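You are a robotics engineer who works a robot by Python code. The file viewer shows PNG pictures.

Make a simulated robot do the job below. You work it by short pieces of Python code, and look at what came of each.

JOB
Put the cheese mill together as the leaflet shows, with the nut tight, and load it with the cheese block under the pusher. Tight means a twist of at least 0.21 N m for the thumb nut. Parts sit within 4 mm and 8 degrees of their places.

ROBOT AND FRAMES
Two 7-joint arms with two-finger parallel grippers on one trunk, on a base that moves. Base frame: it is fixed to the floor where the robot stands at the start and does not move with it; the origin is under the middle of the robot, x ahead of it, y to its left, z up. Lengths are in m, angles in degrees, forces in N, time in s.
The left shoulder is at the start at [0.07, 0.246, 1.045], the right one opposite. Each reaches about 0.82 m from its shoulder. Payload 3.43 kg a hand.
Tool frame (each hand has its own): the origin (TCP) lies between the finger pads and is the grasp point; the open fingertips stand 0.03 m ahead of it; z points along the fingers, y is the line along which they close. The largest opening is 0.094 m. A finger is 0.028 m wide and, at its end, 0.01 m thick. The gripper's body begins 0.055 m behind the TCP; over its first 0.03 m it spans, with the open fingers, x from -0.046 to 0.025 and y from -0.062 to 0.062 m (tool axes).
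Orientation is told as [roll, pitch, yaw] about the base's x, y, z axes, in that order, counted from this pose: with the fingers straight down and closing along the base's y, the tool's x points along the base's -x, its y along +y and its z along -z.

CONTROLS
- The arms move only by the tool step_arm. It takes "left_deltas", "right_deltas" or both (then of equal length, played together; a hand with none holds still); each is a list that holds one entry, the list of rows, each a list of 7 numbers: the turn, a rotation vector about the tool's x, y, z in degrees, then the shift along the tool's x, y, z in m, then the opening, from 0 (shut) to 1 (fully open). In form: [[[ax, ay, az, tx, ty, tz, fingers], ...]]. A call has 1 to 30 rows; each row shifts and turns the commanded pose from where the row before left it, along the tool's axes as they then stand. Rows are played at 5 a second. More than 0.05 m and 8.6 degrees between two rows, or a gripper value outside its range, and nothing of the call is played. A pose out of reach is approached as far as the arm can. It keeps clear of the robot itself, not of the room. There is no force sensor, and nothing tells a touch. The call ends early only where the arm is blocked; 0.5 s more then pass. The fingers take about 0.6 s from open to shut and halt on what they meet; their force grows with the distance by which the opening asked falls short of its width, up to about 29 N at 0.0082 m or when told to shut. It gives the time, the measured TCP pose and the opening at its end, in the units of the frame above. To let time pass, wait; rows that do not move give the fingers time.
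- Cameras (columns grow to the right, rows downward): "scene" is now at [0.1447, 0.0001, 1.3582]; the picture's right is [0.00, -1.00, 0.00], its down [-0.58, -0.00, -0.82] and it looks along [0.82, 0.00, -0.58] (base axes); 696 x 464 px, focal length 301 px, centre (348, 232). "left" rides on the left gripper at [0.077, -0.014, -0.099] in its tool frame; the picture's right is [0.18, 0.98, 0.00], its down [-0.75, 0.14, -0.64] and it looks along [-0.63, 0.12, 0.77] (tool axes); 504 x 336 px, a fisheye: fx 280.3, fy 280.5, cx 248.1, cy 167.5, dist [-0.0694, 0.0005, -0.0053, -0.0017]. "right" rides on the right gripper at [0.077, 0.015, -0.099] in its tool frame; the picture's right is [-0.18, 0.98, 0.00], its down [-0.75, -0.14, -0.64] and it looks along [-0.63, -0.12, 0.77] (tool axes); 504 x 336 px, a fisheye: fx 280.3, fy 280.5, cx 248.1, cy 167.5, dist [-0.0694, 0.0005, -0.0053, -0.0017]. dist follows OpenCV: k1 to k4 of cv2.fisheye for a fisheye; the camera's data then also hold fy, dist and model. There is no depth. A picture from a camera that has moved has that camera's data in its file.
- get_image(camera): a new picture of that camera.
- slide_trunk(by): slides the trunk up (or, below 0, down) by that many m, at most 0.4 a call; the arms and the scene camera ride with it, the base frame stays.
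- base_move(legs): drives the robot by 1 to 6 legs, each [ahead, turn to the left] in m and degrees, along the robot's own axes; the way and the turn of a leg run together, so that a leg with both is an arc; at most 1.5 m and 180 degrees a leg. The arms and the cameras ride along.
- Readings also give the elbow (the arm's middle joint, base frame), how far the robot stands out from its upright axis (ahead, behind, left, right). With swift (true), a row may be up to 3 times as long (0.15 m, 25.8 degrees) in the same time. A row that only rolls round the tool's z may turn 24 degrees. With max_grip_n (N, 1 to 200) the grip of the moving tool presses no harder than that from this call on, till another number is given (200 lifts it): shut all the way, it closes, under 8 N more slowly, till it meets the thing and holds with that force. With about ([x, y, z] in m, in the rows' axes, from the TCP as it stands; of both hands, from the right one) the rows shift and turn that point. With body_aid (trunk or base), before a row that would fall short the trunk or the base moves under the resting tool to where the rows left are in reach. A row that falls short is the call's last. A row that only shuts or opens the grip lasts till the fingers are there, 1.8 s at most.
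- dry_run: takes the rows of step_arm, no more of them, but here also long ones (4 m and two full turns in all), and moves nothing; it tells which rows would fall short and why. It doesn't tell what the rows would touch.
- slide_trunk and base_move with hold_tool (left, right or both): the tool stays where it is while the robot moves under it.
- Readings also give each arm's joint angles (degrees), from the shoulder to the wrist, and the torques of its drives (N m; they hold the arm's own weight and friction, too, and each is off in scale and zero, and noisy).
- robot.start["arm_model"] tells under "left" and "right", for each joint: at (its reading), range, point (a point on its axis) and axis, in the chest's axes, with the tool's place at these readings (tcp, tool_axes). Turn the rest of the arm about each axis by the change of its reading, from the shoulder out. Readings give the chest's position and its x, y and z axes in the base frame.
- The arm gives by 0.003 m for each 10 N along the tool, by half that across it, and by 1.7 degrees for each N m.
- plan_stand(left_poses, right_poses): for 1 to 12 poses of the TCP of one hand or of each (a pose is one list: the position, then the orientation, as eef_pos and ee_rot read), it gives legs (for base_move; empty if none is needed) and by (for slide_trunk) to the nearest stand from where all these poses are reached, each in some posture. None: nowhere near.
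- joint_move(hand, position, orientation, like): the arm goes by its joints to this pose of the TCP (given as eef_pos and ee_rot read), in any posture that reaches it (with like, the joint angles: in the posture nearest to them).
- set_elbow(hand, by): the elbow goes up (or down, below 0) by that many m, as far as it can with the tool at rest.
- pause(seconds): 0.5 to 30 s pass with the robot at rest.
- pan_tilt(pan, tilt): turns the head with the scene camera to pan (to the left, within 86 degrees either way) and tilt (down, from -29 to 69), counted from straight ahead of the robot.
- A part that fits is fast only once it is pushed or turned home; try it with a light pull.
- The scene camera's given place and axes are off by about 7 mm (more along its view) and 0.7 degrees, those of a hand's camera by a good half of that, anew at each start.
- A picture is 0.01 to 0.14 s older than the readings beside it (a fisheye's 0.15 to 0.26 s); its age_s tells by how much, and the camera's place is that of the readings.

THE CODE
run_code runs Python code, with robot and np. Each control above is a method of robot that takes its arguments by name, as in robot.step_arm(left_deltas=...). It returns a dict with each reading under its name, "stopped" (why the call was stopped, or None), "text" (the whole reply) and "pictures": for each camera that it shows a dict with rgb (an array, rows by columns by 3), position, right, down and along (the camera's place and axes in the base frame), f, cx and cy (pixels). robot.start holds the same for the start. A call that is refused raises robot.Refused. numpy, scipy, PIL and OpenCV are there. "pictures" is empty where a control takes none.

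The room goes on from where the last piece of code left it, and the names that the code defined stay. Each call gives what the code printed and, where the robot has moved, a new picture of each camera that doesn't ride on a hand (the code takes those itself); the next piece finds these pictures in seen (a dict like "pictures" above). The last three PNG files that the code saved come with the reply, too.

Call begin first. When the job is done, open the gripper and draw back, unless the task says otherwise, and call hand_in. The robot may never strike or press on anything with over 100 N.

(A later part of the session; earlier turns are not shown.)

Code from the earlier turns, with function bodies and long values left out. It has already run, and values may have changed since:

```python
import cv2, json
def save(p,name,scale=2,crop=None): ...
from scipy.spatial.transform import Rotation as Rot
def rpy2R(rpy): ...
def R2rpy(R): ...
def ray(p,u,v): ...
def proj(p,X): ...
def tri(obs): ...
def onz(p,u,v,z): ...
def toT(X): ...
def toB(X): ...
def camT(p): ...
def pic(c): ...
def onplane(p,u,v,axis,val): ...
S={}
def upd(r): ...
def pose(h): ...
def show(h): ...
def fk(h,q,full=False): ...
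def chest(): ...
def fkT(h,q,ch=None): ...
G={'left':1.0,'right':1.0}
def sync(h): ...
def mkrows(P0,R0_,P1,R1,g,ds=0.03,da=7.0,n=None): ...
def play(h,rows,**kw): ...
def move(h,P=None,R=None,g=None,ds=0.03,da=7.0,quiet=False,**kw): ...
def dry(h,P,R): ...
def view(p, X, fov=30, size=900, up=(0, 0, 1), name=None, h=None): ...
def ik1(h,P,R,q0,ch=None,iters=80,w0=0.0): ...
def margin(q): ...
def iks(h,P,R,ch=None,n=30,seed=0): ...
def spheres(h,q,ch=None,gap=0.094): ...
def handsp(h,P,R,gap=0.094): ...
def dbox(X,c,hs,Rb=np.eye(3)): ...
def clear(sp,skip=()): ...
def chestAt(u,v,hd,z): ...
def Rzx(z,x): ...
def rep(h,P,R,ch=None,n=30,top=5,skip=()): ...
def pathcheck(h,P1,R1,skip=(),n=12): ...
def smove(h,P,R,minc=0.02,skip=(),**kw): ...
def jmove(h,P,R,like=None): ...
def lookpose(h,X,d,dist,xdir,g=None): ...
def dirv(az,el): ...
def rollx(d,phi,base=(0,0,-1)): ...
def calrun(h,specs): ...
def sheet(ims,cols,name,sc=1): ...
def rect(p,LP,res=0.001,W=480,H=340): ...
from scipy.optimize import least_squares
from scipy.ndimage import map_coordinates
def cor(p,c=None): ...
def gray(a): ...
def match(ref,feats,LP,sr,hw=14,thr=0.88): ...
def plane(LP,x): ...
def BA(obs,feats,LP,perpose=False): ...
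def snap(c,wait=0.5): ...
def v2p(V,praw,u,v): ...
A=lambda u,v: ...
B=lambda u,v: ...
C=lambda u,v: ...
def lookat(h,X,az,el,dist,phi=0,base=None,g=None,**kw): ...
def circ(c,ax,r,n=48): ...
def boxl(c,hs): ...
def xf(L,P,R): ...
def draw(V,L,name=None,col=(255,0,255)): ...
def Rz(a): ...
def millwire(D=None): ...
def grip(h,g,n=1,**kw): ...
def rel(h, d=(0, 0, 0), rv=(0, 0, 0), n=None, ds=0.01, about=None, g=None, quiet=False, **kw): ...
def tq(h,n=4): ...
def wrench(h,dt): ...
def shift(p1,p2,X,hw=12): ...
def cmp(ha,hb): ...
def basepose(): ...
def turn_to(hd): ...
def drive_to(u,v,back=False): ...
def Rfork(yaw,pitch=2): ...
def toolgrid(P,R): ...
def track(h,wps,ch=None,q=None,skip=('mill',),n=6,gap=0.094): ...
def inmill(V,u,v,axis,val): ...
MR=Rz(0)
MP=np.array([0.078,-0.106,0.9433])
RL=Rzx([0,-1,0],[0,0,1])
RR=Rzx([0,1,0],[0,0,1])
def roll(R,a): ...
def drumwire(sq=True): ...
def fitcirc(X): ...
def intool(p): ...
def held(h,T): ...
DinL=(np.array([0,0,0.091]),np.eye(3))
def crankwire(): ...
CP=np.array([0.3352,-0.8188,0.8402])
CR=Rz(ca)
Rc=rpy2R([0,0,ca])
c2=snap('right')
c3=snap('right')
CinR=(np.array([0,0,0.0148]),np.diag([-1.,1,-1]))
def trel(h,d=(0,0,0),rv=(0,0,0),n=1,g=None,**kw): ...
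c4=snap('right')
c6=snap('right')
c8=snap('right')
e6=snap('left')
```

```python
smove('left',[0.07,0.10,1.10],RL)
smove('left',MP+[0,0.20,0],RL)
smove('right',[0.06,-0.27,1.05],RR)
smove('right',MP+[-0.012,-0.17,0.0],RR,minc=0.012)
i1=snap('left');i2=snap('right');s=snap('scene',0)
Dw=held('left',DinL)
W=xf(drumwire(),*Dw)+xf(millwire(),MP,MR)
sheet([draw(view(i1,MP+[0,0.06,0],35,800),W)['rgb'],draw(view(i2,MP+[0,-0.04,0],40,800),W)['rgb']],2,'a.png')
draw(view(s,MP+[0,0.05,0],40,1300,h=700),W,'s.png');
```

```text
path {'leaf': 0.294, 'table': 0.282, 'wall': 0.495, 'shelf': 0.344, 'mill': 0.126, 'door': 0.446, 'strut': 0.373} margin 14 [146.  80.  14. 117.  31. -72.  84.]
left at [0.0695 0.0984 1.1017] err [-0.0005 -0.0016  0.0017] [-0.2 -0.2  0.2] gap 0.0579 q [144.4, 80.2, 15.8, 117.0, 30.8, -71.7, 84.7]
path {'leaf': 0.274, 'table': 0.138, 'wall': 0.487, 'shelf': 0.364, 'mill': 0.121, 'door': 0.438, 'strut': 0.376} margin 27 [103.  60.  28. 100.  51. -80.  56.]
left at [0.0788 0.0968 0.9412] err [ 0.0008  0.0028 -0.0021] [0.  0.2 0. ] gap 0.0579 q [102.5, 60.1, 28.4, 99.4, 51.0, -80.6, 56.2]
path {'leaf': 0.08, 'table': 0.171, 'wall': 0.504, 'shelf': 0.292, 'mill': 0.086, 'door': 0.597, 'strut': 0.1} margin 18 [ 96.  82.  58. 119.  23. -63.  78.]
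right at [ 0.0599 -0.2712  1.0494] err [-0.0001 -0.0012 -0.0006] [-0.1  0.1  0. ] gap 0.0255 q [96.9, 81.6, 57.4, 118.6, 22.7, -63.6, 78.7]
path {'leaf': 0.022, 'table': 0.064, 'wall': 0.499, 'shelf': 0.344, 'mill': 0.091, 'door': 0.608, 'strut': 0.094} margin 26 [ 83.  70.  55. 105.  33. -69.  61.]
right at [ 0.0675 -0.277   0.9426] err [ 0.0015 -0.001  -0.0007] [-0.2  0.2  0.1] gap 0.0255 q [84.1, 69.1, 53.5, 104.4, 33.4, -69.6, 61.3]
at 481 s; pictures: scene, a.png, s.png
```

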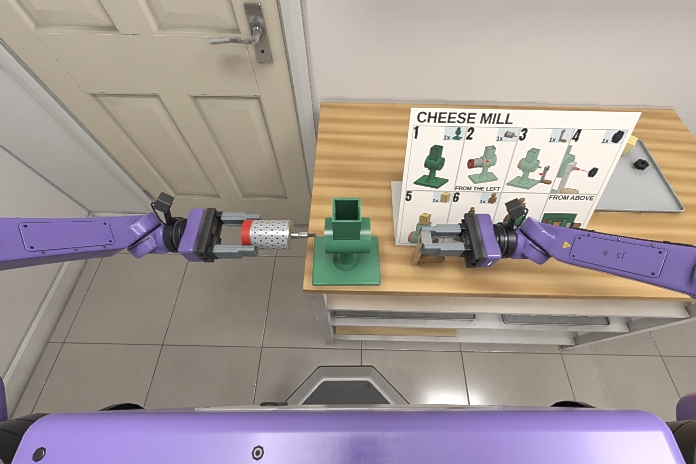

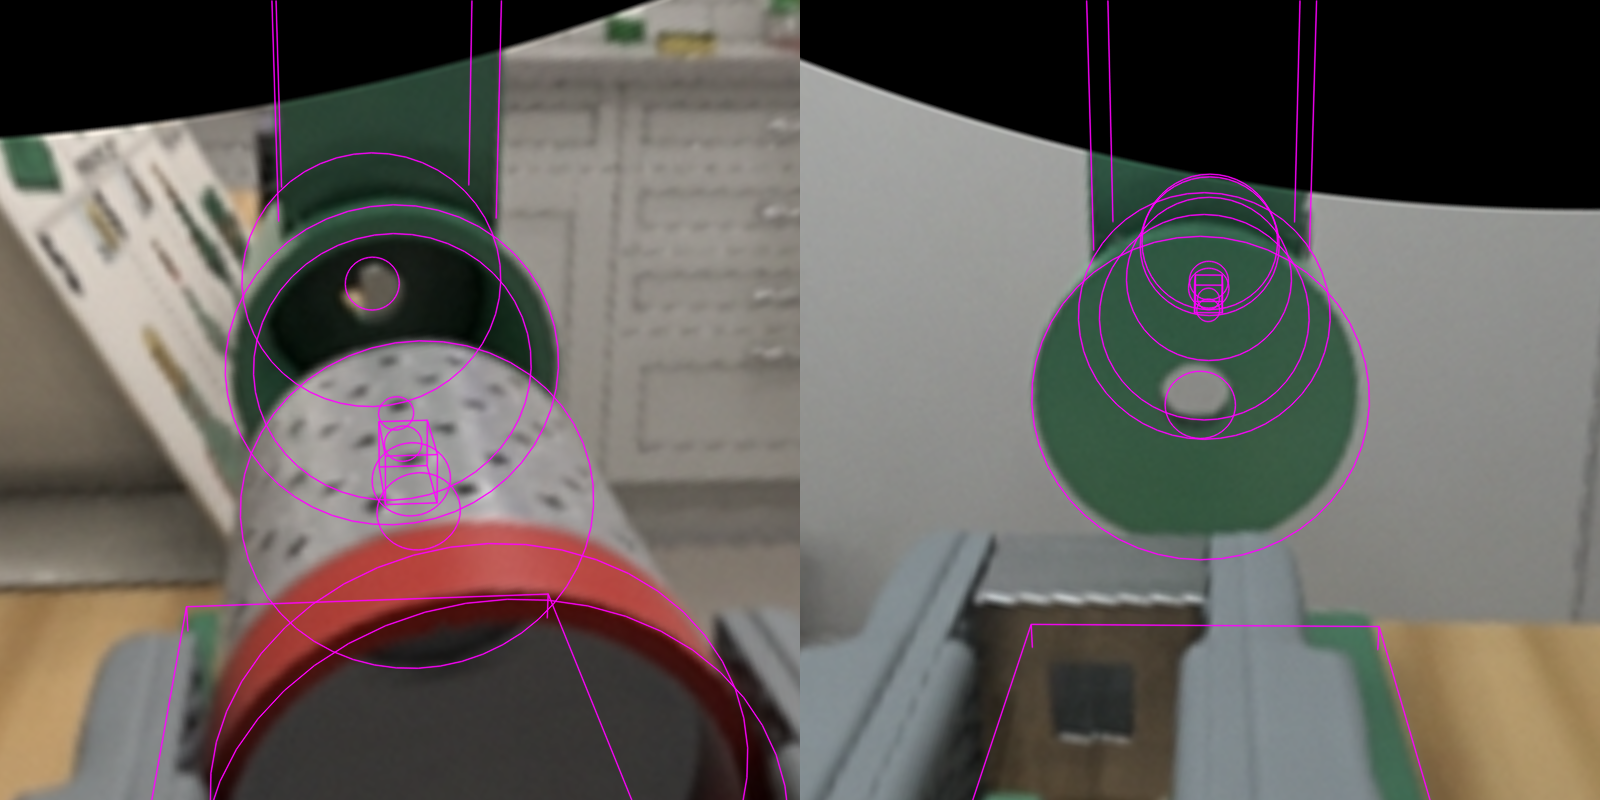

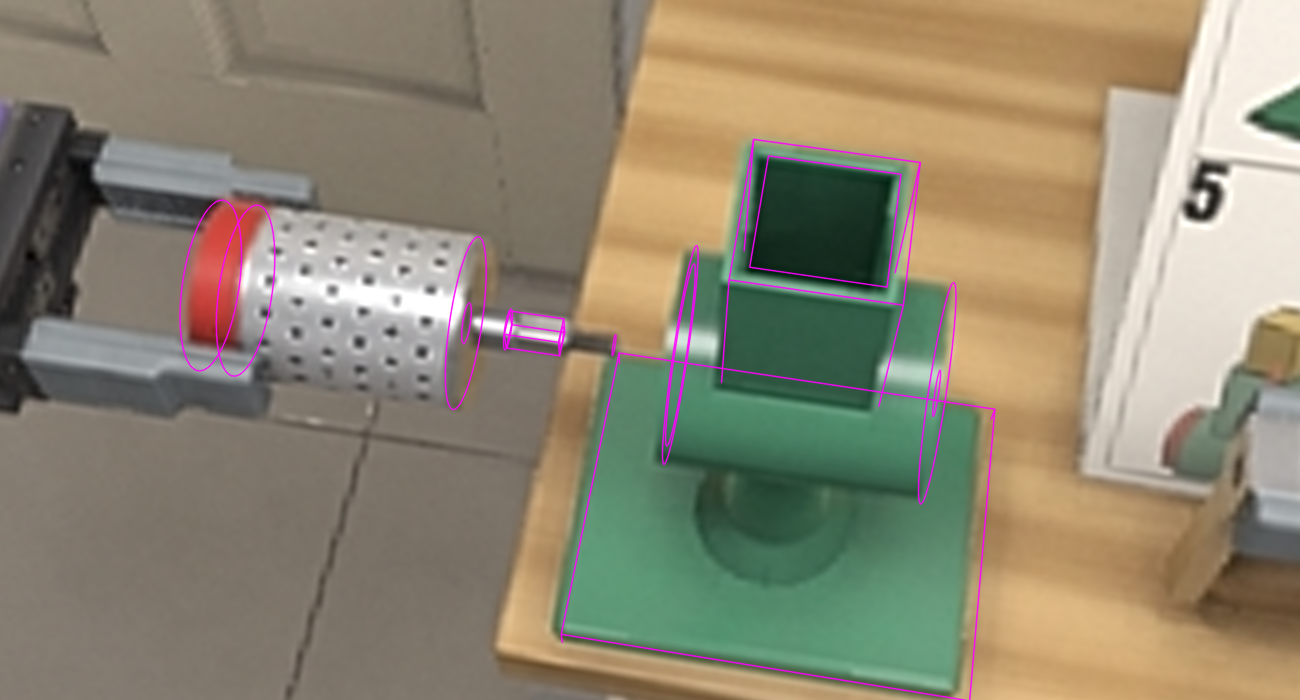

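```python
def edgefit(items,model,x0,sig,srs=(4,2.5,1.5),show_=None):
    # items: list of pictures; model(x)-> list of (pic index, Nx3 polyline, sign) ; fits to colour edges
    x=np.array(x0,float);x0=np.array(x0,float);sig=np.array(sig,float)
    IM=[cv2.GaussianBlur(p_['rgb'].astype(np.float32),(0,0),0.6) for p_ in items]
    for sr in srs:
        M=model(x);T=[]
        for k,(i,l) in enumerate(M):
            uv=proj(items[i],l);t=np.gradient(uv,axis=0);t/=np.linalg.norm(t,axis=1)[:,None]+1e-9;nn=np.c_[-t[:,1],t[:,0]]
            ss=np.arange(-sr-0.5,sr+0.51,0.25);pts=uv[:,None]+nn[:,None]*ss[None,:,None]
            v=np.stack([map_coordinates(np.sqrt(IM[i][...,c_]+4),[pts[...,1],pts[...,0]],order=3,mode='nearest') for c_ in range(3)],-1)
            g=np.linalg.norm(v[:,4:]-v[:,:-4],axis=2);sc=ss[2:-2];j=g.argmax(1);ok=(j>0)&(j<len(sc)-1)&(g.max(1)>0.35)
            jj=np.clip(j,1,len(sc)-2);ar=np.arange(len(j));a_,b_,c_=g[ar,jj-1],g[ar,jj],g[ar,jj+1]
            off=sc[jj]+0.25*0.5*(a_-c_)/np.minimum(a_-2*b_+c_,-1e-9)
            T.append((uv+nn*off[:,None],nn,ok))
        def res(x_):
            out=[(((proj(items[i],l)-T[k][0])*T[k][1]).sum(1))[T[k][2]] for k,(i,l) in enumerate(model(x_))]
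            return np.concatenate(out+[(x_-x0)/sig*0.5])
        s_=least_squares(res,x,loss='cauchy',f_scale=0.4,x_scale=sig);x=s_.x
    print('n',len(s_.fun)-len(x),'mad px',np.median(np.abs(s_.fun[:-len(x)])).round(2),'x',x.round(5))
    return x
def arc(c,ax,r,a0,a1,ref,n=None):
    ax=np.array(ax,float);ax/=np.linalg.norm(ax);e=np.array(ref,float);e=e-ax*(e@ax);e/=np.linalg.norm(e);f=np.cross(ax,e)
    t=np.radians(np.linspace(a0,a1,n or max(5,int(abs(a1-a0)/4))));return np.array(c)+r*(np.cos(t)[:,None]*e+np.sin(t)[:,None]*f)
def seg(a,b,n=15): return np.linspace(np.array(a,float),np.array(b,float),n)
def silh(o,c0,c1,r,n=15):
    c0,c1=np.array(c0),np.array(c1);ax=(c1-c0)/np.linalg.norm(c1-c0);w=o-c0;w=w-ax*(w@ax);D=np.linalg.norm(w);w/=D;f=np.cross(ax,w);cs=r/D;sn=np.sqrt(1-cs*cs)
    return [seg(c0+r*(cs*w+k*sn*f),c1+r*(cs*w+k*sn*f),n) for k in(-1,1)]
T1=intool(i1);X_=[1,0,0]
def dpose(x): 
    R=Rot.from_rotvec([x[3],x[4],0]).as_matrix();return np.array(x[:3]),R
def dmodel(x):
    c,R=dpose(x);a=R[:,2];r=0.0289
    return [(0,arc(c-a*0.001,a,r,-60,60,X_)),(0,arc(c-a*(0.087-x[5]),a,r,-60,60,X_)),(0,arc(c-a*0.087,a,r,-55,55,X_)),(0,arc(c-a*0.087,a,r,130,230,X_))]+[(0,l) for l in silh(T1['position'],c-a*0.005,c-a*0.06,r)]
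xd=edgefit([T1],dmodel,[0,0,0.0925,0,0,0.016],[0.003,0.002,0.003,0.01,0.03,0.002],srs=(5,3,2,1.5))
def hmodel(x):
    c=np.array(x[:3]);a=[0,0,1]
    return [(0,arc(c,a,0.035,45,105,X_)),(0,arc(c,a,0.035,-105,-45,X_)),(0,arc(c,a,0.030,-70,70,X_))]+[(0,seg(c+[0.035,k*0.024,0.016],c+[0.052,k*0.024,0.016])) for k in(-1,1)]
xh=edgefit([T1],hmodel,[0.001,0,0.161],[0.003,0.003,0.002])
draw(view(T1,[0,0,0.06],50,1100,up=(1,0,0)),[l for _,l in dmodel(xd)+hmodel(xh)],'a.png');
```

```text
n 136 mad px 0.15 x [ 0.0008  0.0004  0.0928 -0.0003  0.0032  0.0164]
n 90 mad px 0.14 x [0.0018 0.0024 0.163 ]
at 481 s; pictures: a.png
```

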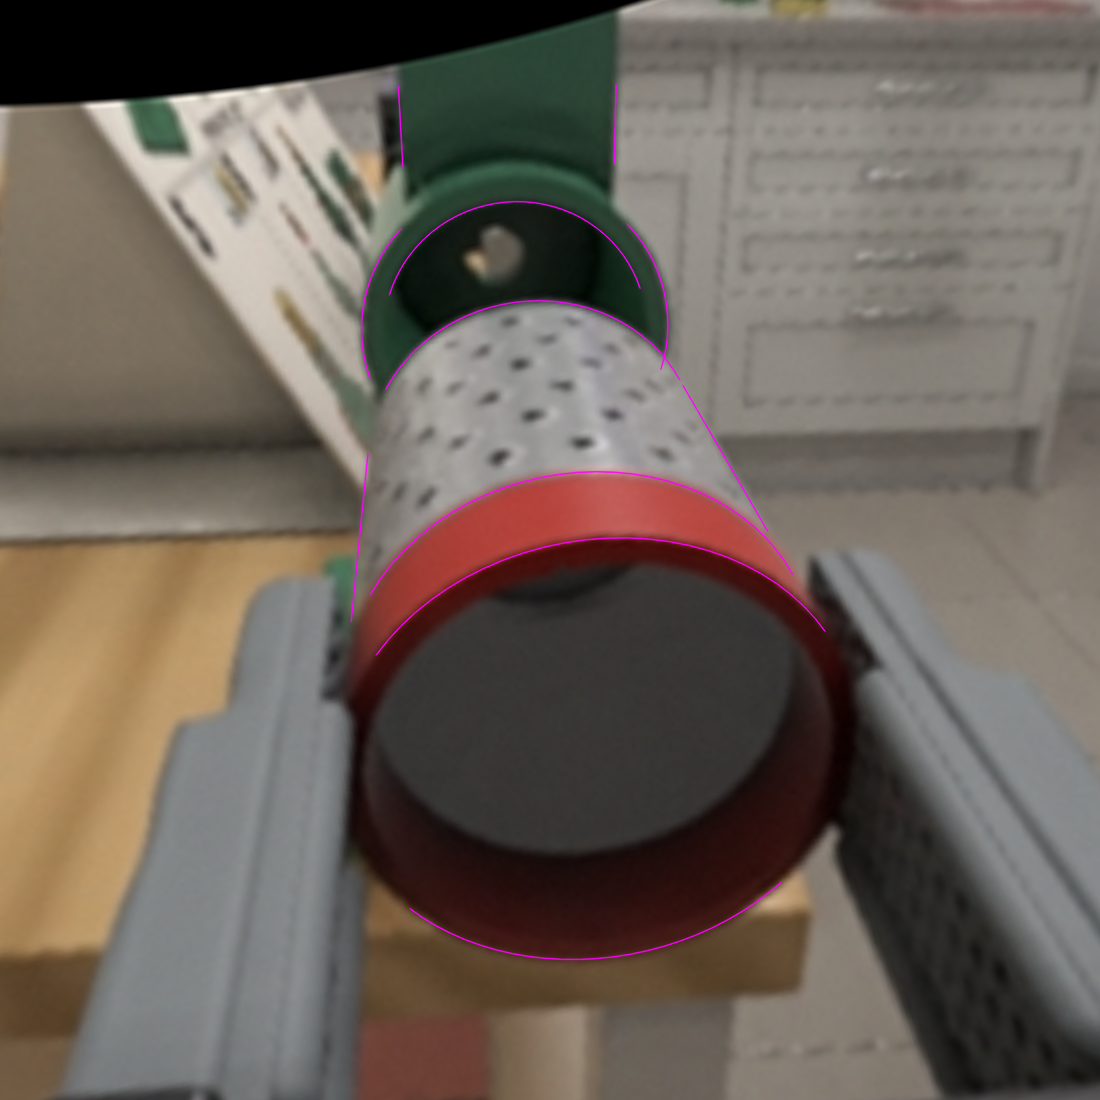

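```python
trel('left',[0.001,0.002,0.062],n=8)
i3=snap('left');i4=snap('right');T1=intool(i3)
def hmodel(x):
    c=np.array(x[:3]);a=[0,0,1]
    return [(0,arc(c,a,0.035,50,95,X_)),(0,arc(c,a,0.035,-95,-50,X_)),(0,arc(c,a,0.035,-15,15,X_))]+[(0,seg(c+[0.035,k*0.024,0.016],c+[0.052,k*0.024,0.016])) for k in(-1,1)]
xh=edgefit([T1],hmodel,[0.0008,0.0004,0.101],[0.002,0.002,0.0007])
sheet([draw(view(T1,[0.01,0,0.09],35,800,up=(1,0,0)),[l for _,l in dmodel(xd)+hmodel(xh)])['rgb'],view(i4,MP+[0,-0.04,0],25,800)['rgb']],2,'a.png')
```

```text
n 55 mad px 0.16 x [0.0002 0.0011 0.0994]
at 484 s; pictures: scene, a.png
```

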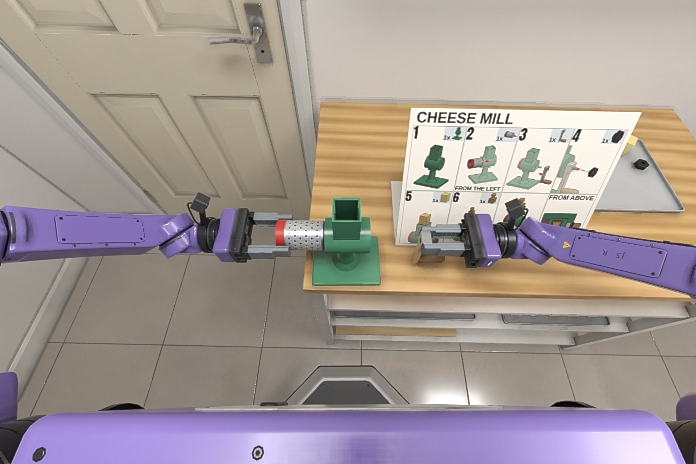

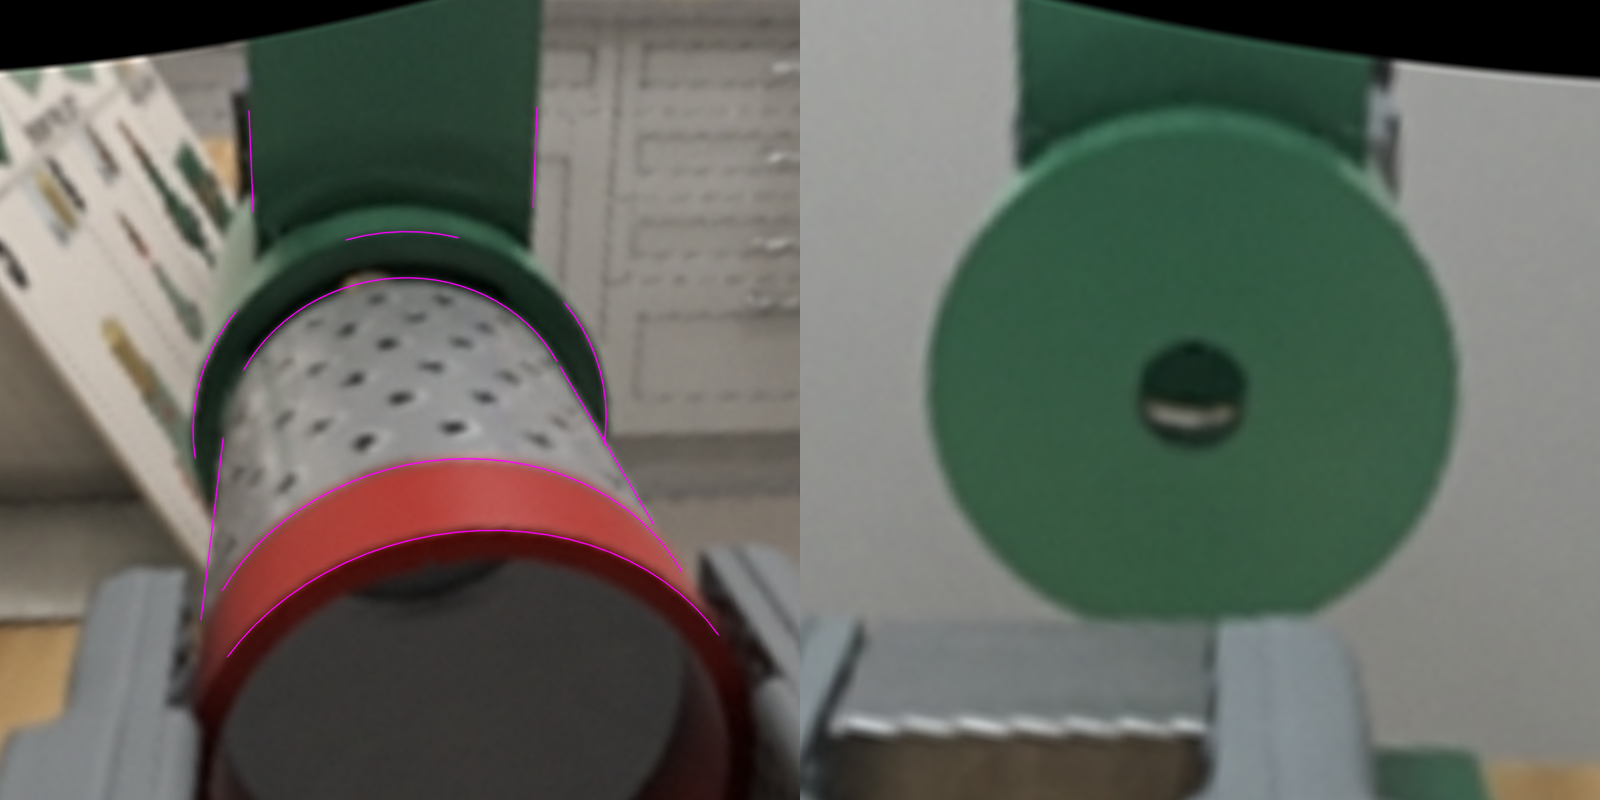

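```python
def push(h,step,n,lim=10,b=None,d=(0,0),pr=True):
    b=tq(h,2) if b is None else b
    for i in range(n):
        trel(h,[d[0],d[1],step],n=1)
        w=wrench(h,tq(h,1)-b);P,R=pose(h);wt=np.r_[R.T@w[:3],R.T@w[3:]]
        if pr:print(i,'F tool',wt[:3].round(1),'M',wt[3:].round(2),'P',P)
        if abs(wt[2])>lim or np.hypot(wt[0],wt[1])>lim+4: print('limit');return i+1,False
    return n,True
trel('left',[-0.0005,0.0006,0.003])
bl=tq('left',3)
k,ok=push('left',0.004,15,b=bl)
i5=snap('left');i6=snap('right');s=snap('scene',0)
sheet([view(intool(i5),[0.01,0,0.05],50,700,up=(1,0,0))['rgb'],view(i6,MP+[0,-0.04,0],25,700)['rgb']],2,'a.png')
view(s,MP,30,1000,h=600,name='s.png');
```

```text
0 F tool [-1.7  1.5  4.8] M [ 0.11 -0.31 -0.04] P [0.0758 0.0297 0.9422]
1 F tool [-1.9  0.5 -0.4] M [ 0.11 -0.25  0.04] P [0.0768 0.0215 0.9438]
2 F tool [-1.2  2.1 -0.1] M [ 0.09 -0.33 -0.02] P [0.076  0.0176 0.9424]
3 F tool [-1.1  2.2 -0.4] M [ 0.12 -0.27  0.  ] P [0.0753 0.0143 0.9436]
4 F tool [-0.5  3.3 -0.3] M [ 0.14 -0.44 -0.02] P [0.0751 0.0096 0.9435]
5 F tool [-0.8  1.1 -0.5] M [-0.02 -0.31 -0.03] P [0.0763 0.0064 0.9435]
6 F tool [-0.4  3.  -0.4] M [ 0.08 -0.43 -0.02] P [0.0758 0.002  0.9445]
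7 F tool [-0.6  1.1  0.2] M [ 0.05 -0.36 -0.02] P [ 0.0771 -0.0019  0.9427]
8 F tool [-0.5  2.7 -0.6] M [ 0.08 -0.41  0.02] P [ 0.0769 -0.0045  0.9433]
9 F tool [ 0.5  2.4 -0.9] M [ 0.28 -0.59  0.01] P [ 0.0761 -0.0097  0.9417]
10 F tool [-0.8  1.   0.6] M [ 0.03 -0.35 -0.01] P [ 0.0756 -0.0143  0.9431]
11 F tool [-0.3  2.9 -0.6] M [ 0.06 -0.45 -0.03] P [ 0.0755 -0.0171  0.9441]
12 F tool [ 0.5  4.  -1.1] M [ 0.14 -0.63 -0.  ] P [ 0.0758 -0.0217  0.9433]
13 F tool [-0.5  2.5 -0.2] M [-0.06 -0.46 -0.05] P [ 0.0764 -0.0269  0.9449]
14 F tool [ 0.   3.9 -0.7] M [ 0.09 -0.65 -0.02] P [ 0.0751 -0.0303  0.9435]
at 505 s; pictures: scene, a.png, s.png
```

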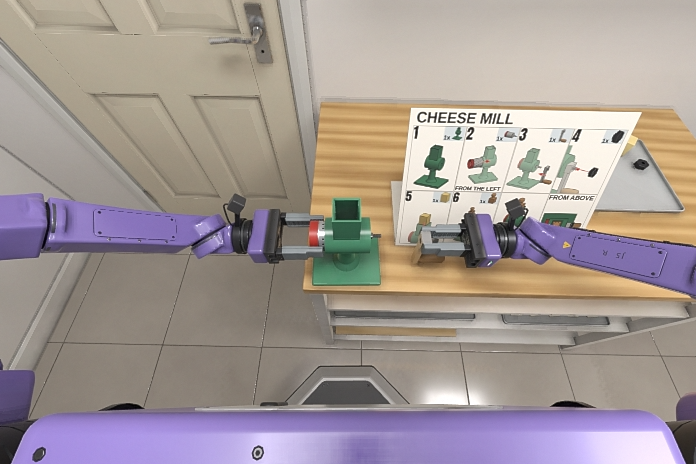

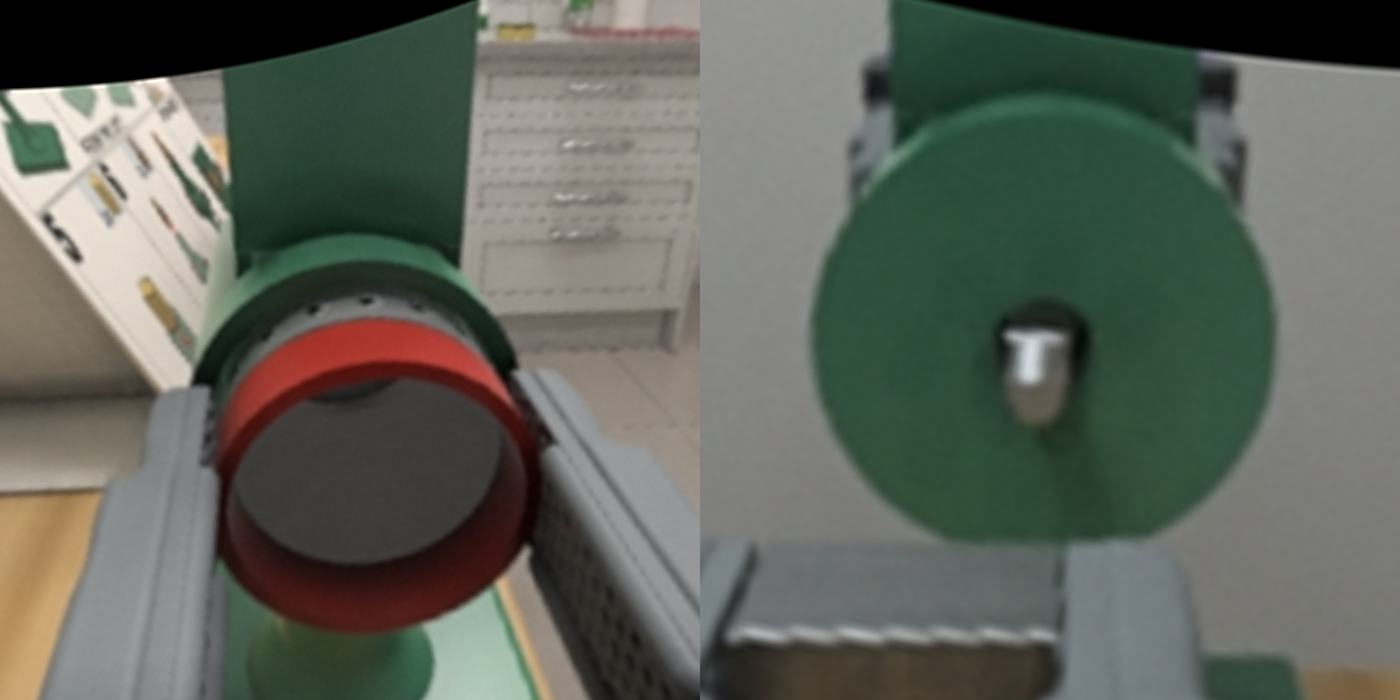

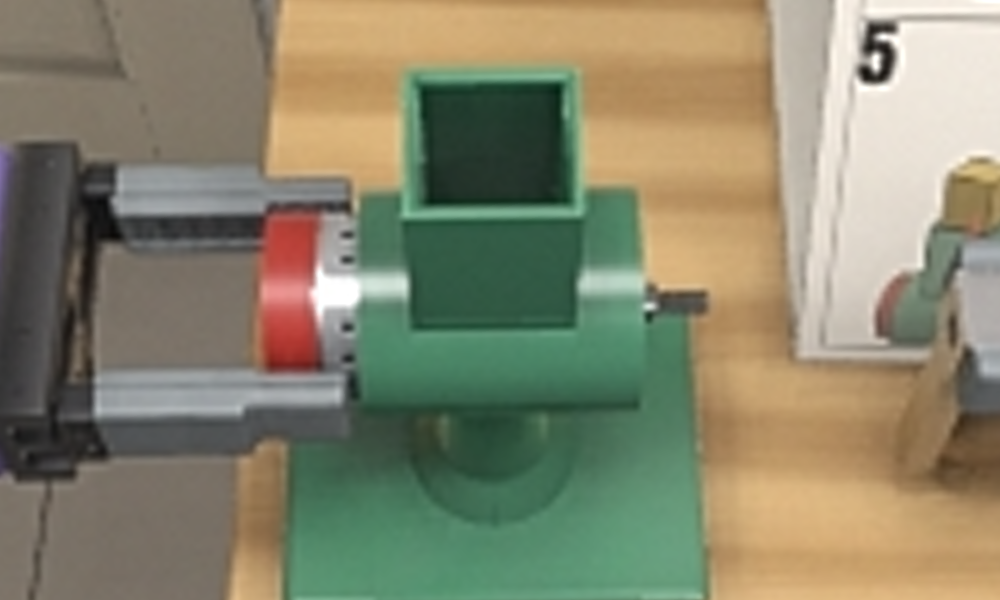

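```python
grip('left',0.72,n=3)
trel('left',[0,0,-0.0125],n=3)
i7=snap('left')
grip('left',0.0)
bl=tq('left',3)
k,ok=push('left',0.002,10,b=bl,lim=9)
i8=snap('left');i9=snap('right');s=snap('scene',0)
sheet([view(intool(i8),[0.01,0,0.04],50,700,up=(1,0,0))['rgb'],view(i9,MP+[0,-0.05,0],25,700)['rgb']],2,'a.png')
view(s,MP,30,1000,h=600,name='s.png');
```

```text
left gap 0.0678
left gap 0.0577
0 F tool [-1.2 -1.3  3.4] M [-0.08  0.15  0.01] P [ 0.0764 -0.0187  0.9438]
1 F tool [ 1.4 -0.1 -1.3] M [ 0.01 -0.09  0.01] P [ 0.0765 -0.0216  0.943 ]
2 F tool [-0.9 -1.3  0.8] M [-0.27  0.13 -0.02] P [ 0.0762 -0.0237  0.9426]
3 F tool [ 0.6  0.5 -0.3] M [ 0.07 -0.12  0.02] P [ 0.0766 -0.0254  0.9434]
4 F tool [-1.4 -0.9  1.1] M [-0.16  0.18  0.03] P [ 0.076  -0.0277  0.9434]
5 F tool [-0.   0.2  0.7] M [-0.03 -0.07  0.02] P [ 0.0763 -0.0292  0.9425]
6 F tool [-0.3  2.2  0.6] M [ 0.02 -0.2  -0.02] P [ 0.0759 -0.031   0.9427]
7 F tool [-1.5  0.   2.9] M [-0.09  0.07  0.01] P [ 0.0761 -0.0315  0.9427]
8 F tool [-1.7 -0.1  7.2] M [-0.01 -0.15  0.02] P [ 0.0761 -0.0316  0.9426]
9 F tool [-2.1  2.2 10.7] M [ 0.14 -0.18 -0.01] P [ 0.0761 -0.0312  0.9426]
limit
at 521 s; pictures: scene, a.png, s.png
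```

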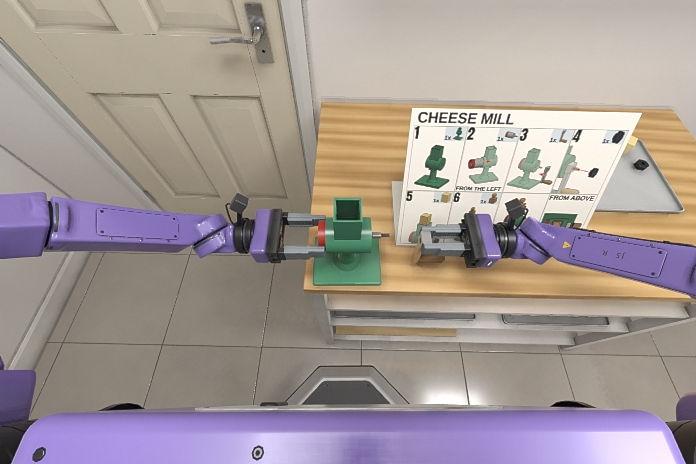

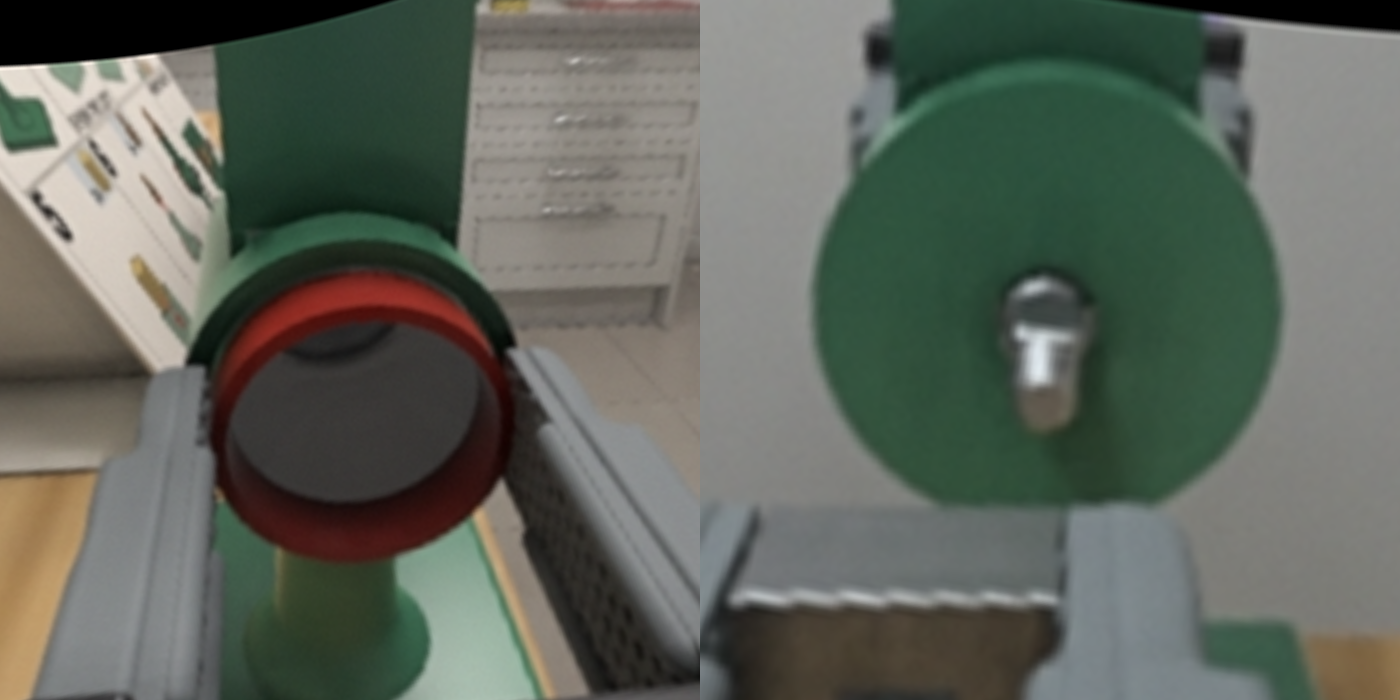

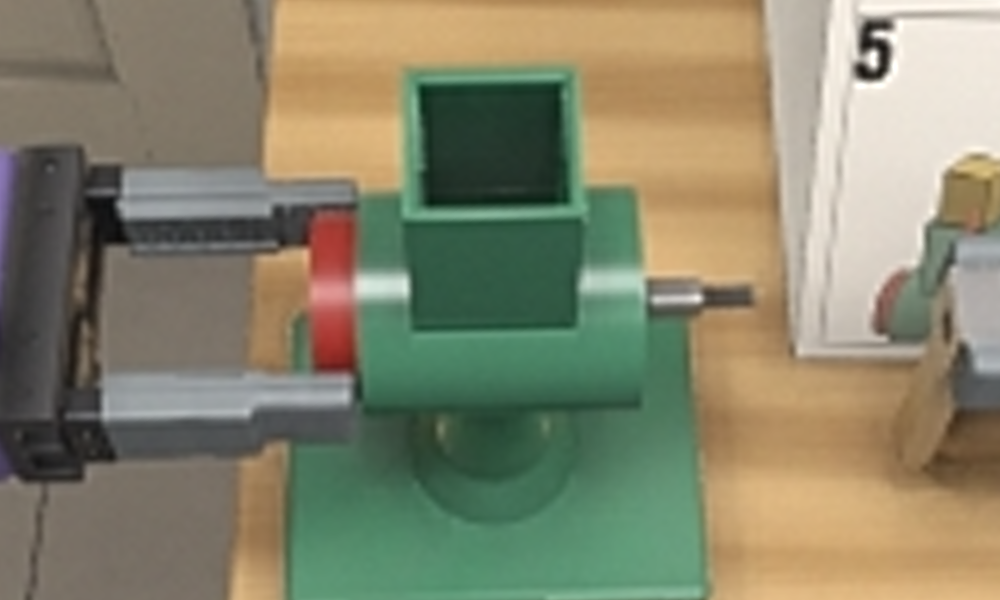

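```python
trel('left',[0,0,-0.004],n=2)
print(wrench('left',tq('left',2)-bl))
grip('left',0.70,n=3)
trel('left',[0,0,-0.0045],n=2)
j0=snap('right');s0=snap('scene',0)
grip('left',0.0)
bl=tq('left',3)
k,ok=push('left',0.0015,8,b=bl,lim=9)
j1=snap('right');s1=snap('scene',0)
sheet([view(s0,MP,22,900,h=400)['rgb'],view(s1,MP,22,900,h=400)['rgb']],1,'s.png')
sheet([view(p_,MP+[0,-0.05,0],18,600)['rgb'] for p_ in(j0,j1)],2,'a.png')
```

```text
[-1.1441 -4.5621 -2.0458 -0.015   0.0238 -0.2277]
left gap 0.0656
left gap 0.0575
0 F tool [-0.4  0.1  2.4] M [ 0.09 -0.04  0.02] P [ 0.0752 -0.0286  0.9425]
1 F tool [-1.1  0.1  4.2] M [0.08 0.04 0.02] P [ 0.0753 -0.0287  0.9424]
2 F tool [-1.2  2.   7.8] M [ 0.24 -0.1   0.04] P [ 0.0752 -0.0286  0.9423]
3 F tool [-1.4  0.9  9.2] M [ 0.26 -0.21 -0.01] P [ 0.0761 -0.0296  0.9429]
limit
at 532 s; pictures: scene, s.png, a.png
```

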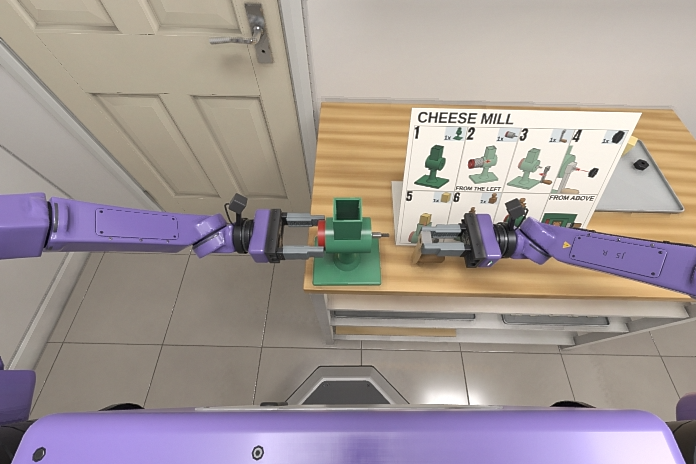

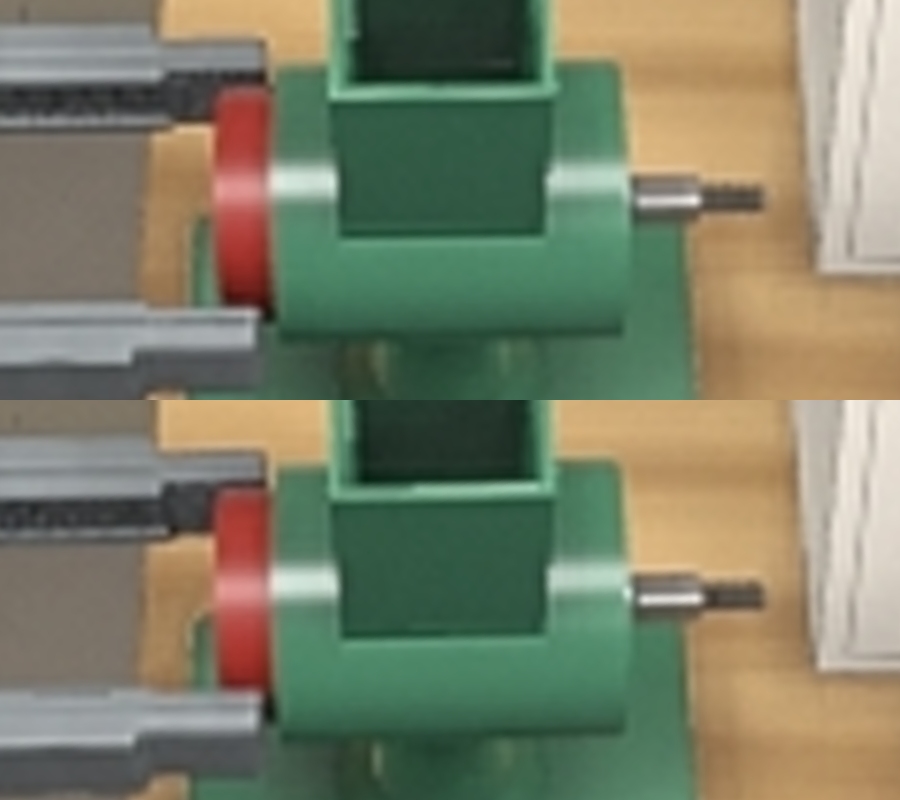

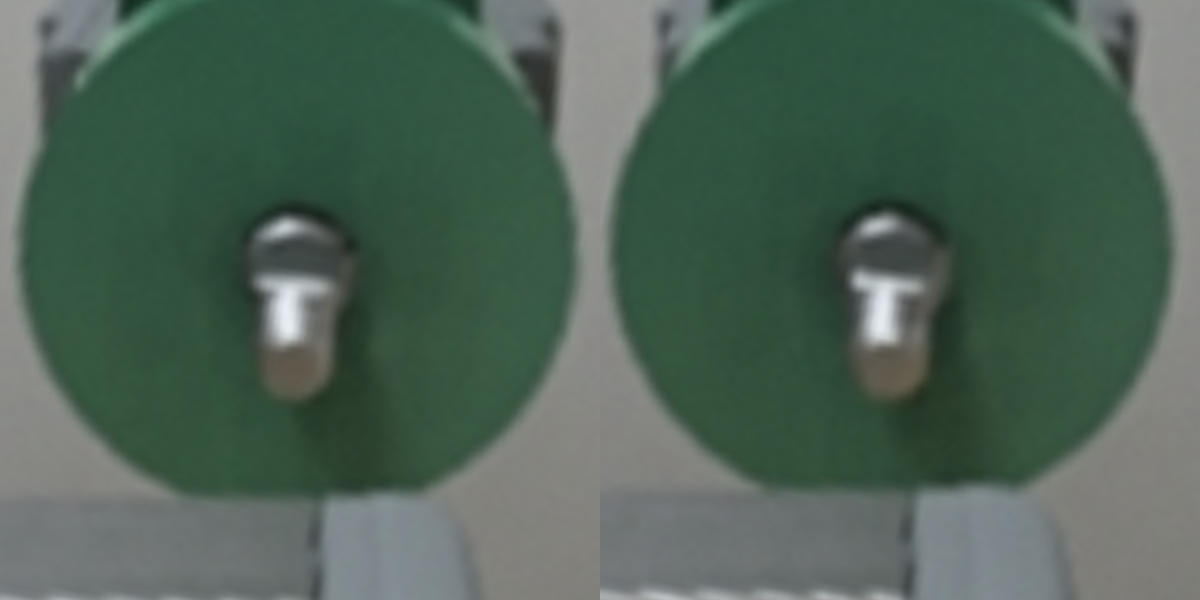

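```python
trel('left',[0,0,-0.0045],n=2)
print(wrench('left',tq('left',2)-bl))
Z_=[0,0,1]
def facefit(p,c0,show_=True):
    T=intool(p)
    def m(x):
        c=np.array(x[:3]);return [(0,arc(c,Z_,0.035,45,125,X_)),(0,arc(c,Z_,0.035,-125,-45,X_)),(0,arc(c,Z_,0.035,-20,20,X_))]
    x=edgefit([T],m,c0,[0.004,0.004,0.004],srs=(8,4,2,1.5));return x,[l for _,l in m(x)]
P,R=pose('right');c0=R.T@(MP+[0,-0.0415,0]-P);print(c0)
x,L=facefit(j1,c0)
trel('right',[x[0],x[1],x[2]-0.085],n=8)
j2=snap('right')
x,L=facefit(j2,[0,0,0.085])
def shaftwire(c,rollq=0,tip=0.0355):
    return xf(drumwire()[4:],np.array(c)+[0,0,0.0495-tip],Rz(rollq)@np.diag([1.,-1,-1]))
draw(view(intool(j2),[0,0,0.05],32,1100,up=(1,0,0)),L+shaftwire(x)+xf(crankwire(),*CinR),'a.png');
view(intool(j2),[0,0,0.06],14,900,up=(1,0,0),name='b.png');
```

```text
[-1.2671 -2.7914 -1.2767 -0.1075 -0.0024  0.0061]
[0.0006 0.0116 0.1284]
n 40 mad px 0.4 x [0.0047 0.0099 0.1268]
n 32 mad px 0.28 x [0.0003 0.0014 0.0867]
at 537 s; pictures: scene, a.png, b.png
```

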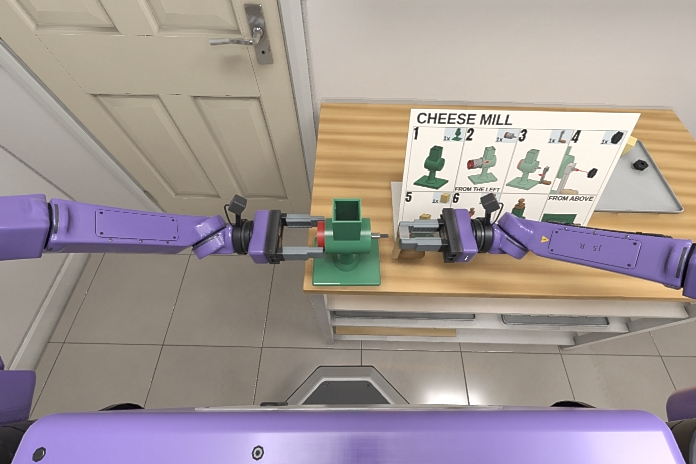

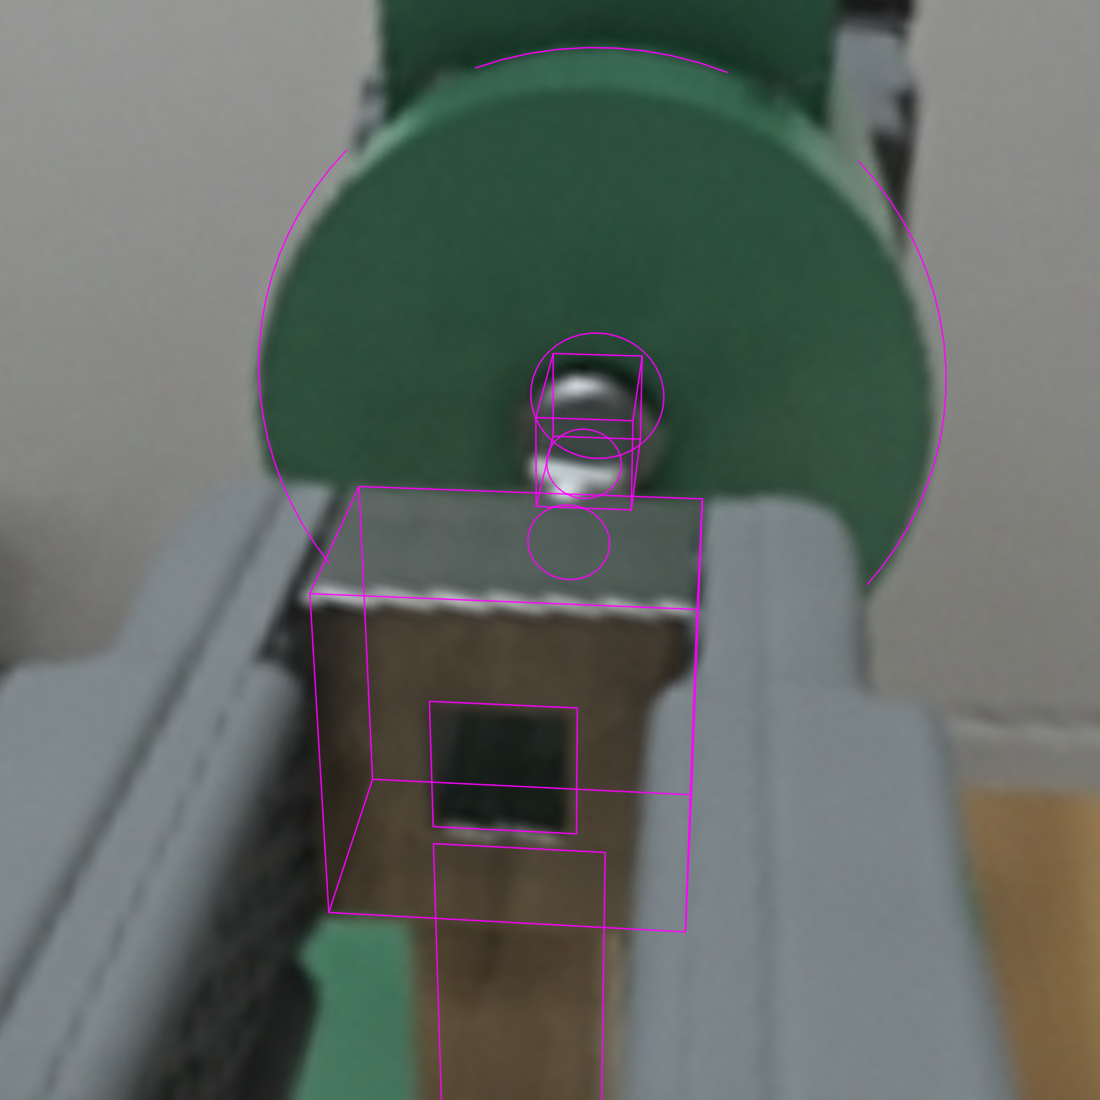

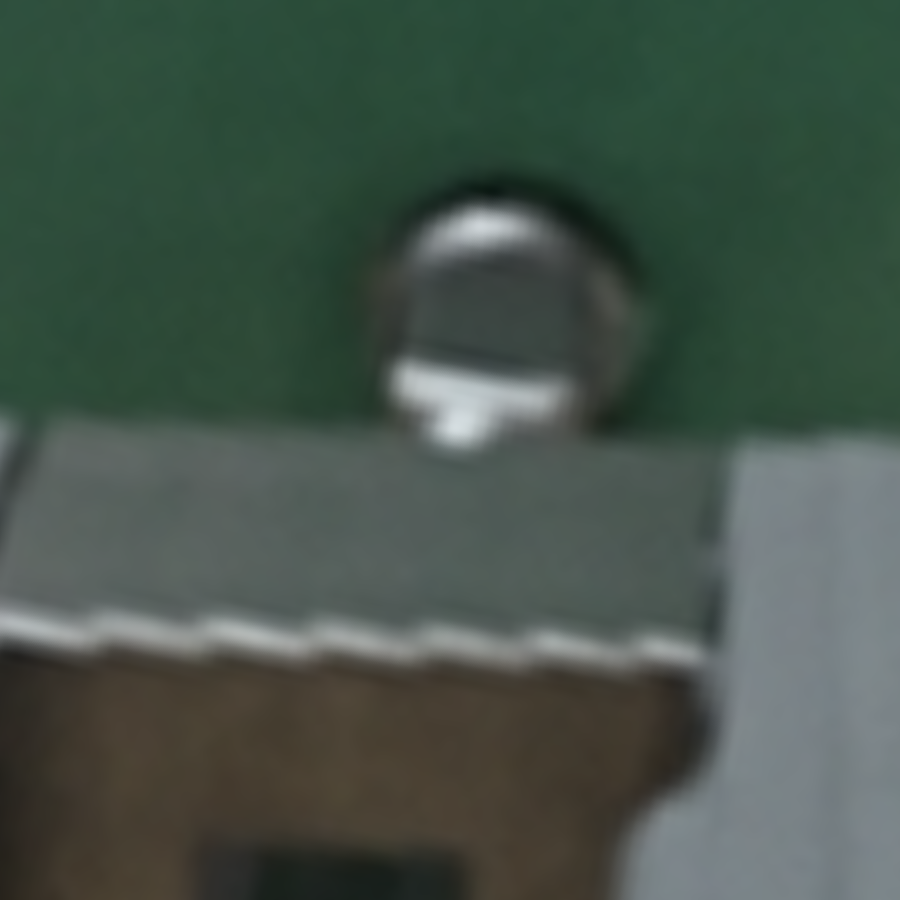

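```python
trel('right',[-0.0235,0.001,0.0],n=4)
j3=snap('right')
def facefit(p,c0,a1=150,srs=(3,2,1.5),sig=0.003):
    T=intool(p)
    def m(x):
        c=np.array(x[:3]);return [(0,arc(c,Z_,0.035,55,a1,X_)),(0,arc(c,Z_,0.035,-a1,-55,X_))]
    x=edgefit([T],m,c0,[sig]*3,srs=srs);return x,[l for _,l in m(x)]
x,L=facefit(j3,[0.02,0,0.087],a1=125)
sheet([draw(view(intool(j3),[0.02,0,0.07],28,800,up=(1,0,0)),L+shaftwire(x))['rgb'],view(intool(j3),[0.02,0,0.065],11,800,up=(1,0,0))['rgb']],2,'a.png')
```

```text
n 32 mad px 0.05 x [ 0.0196 -0.0001  0.0891]
at 538 s; pictures: scene, a.png
```

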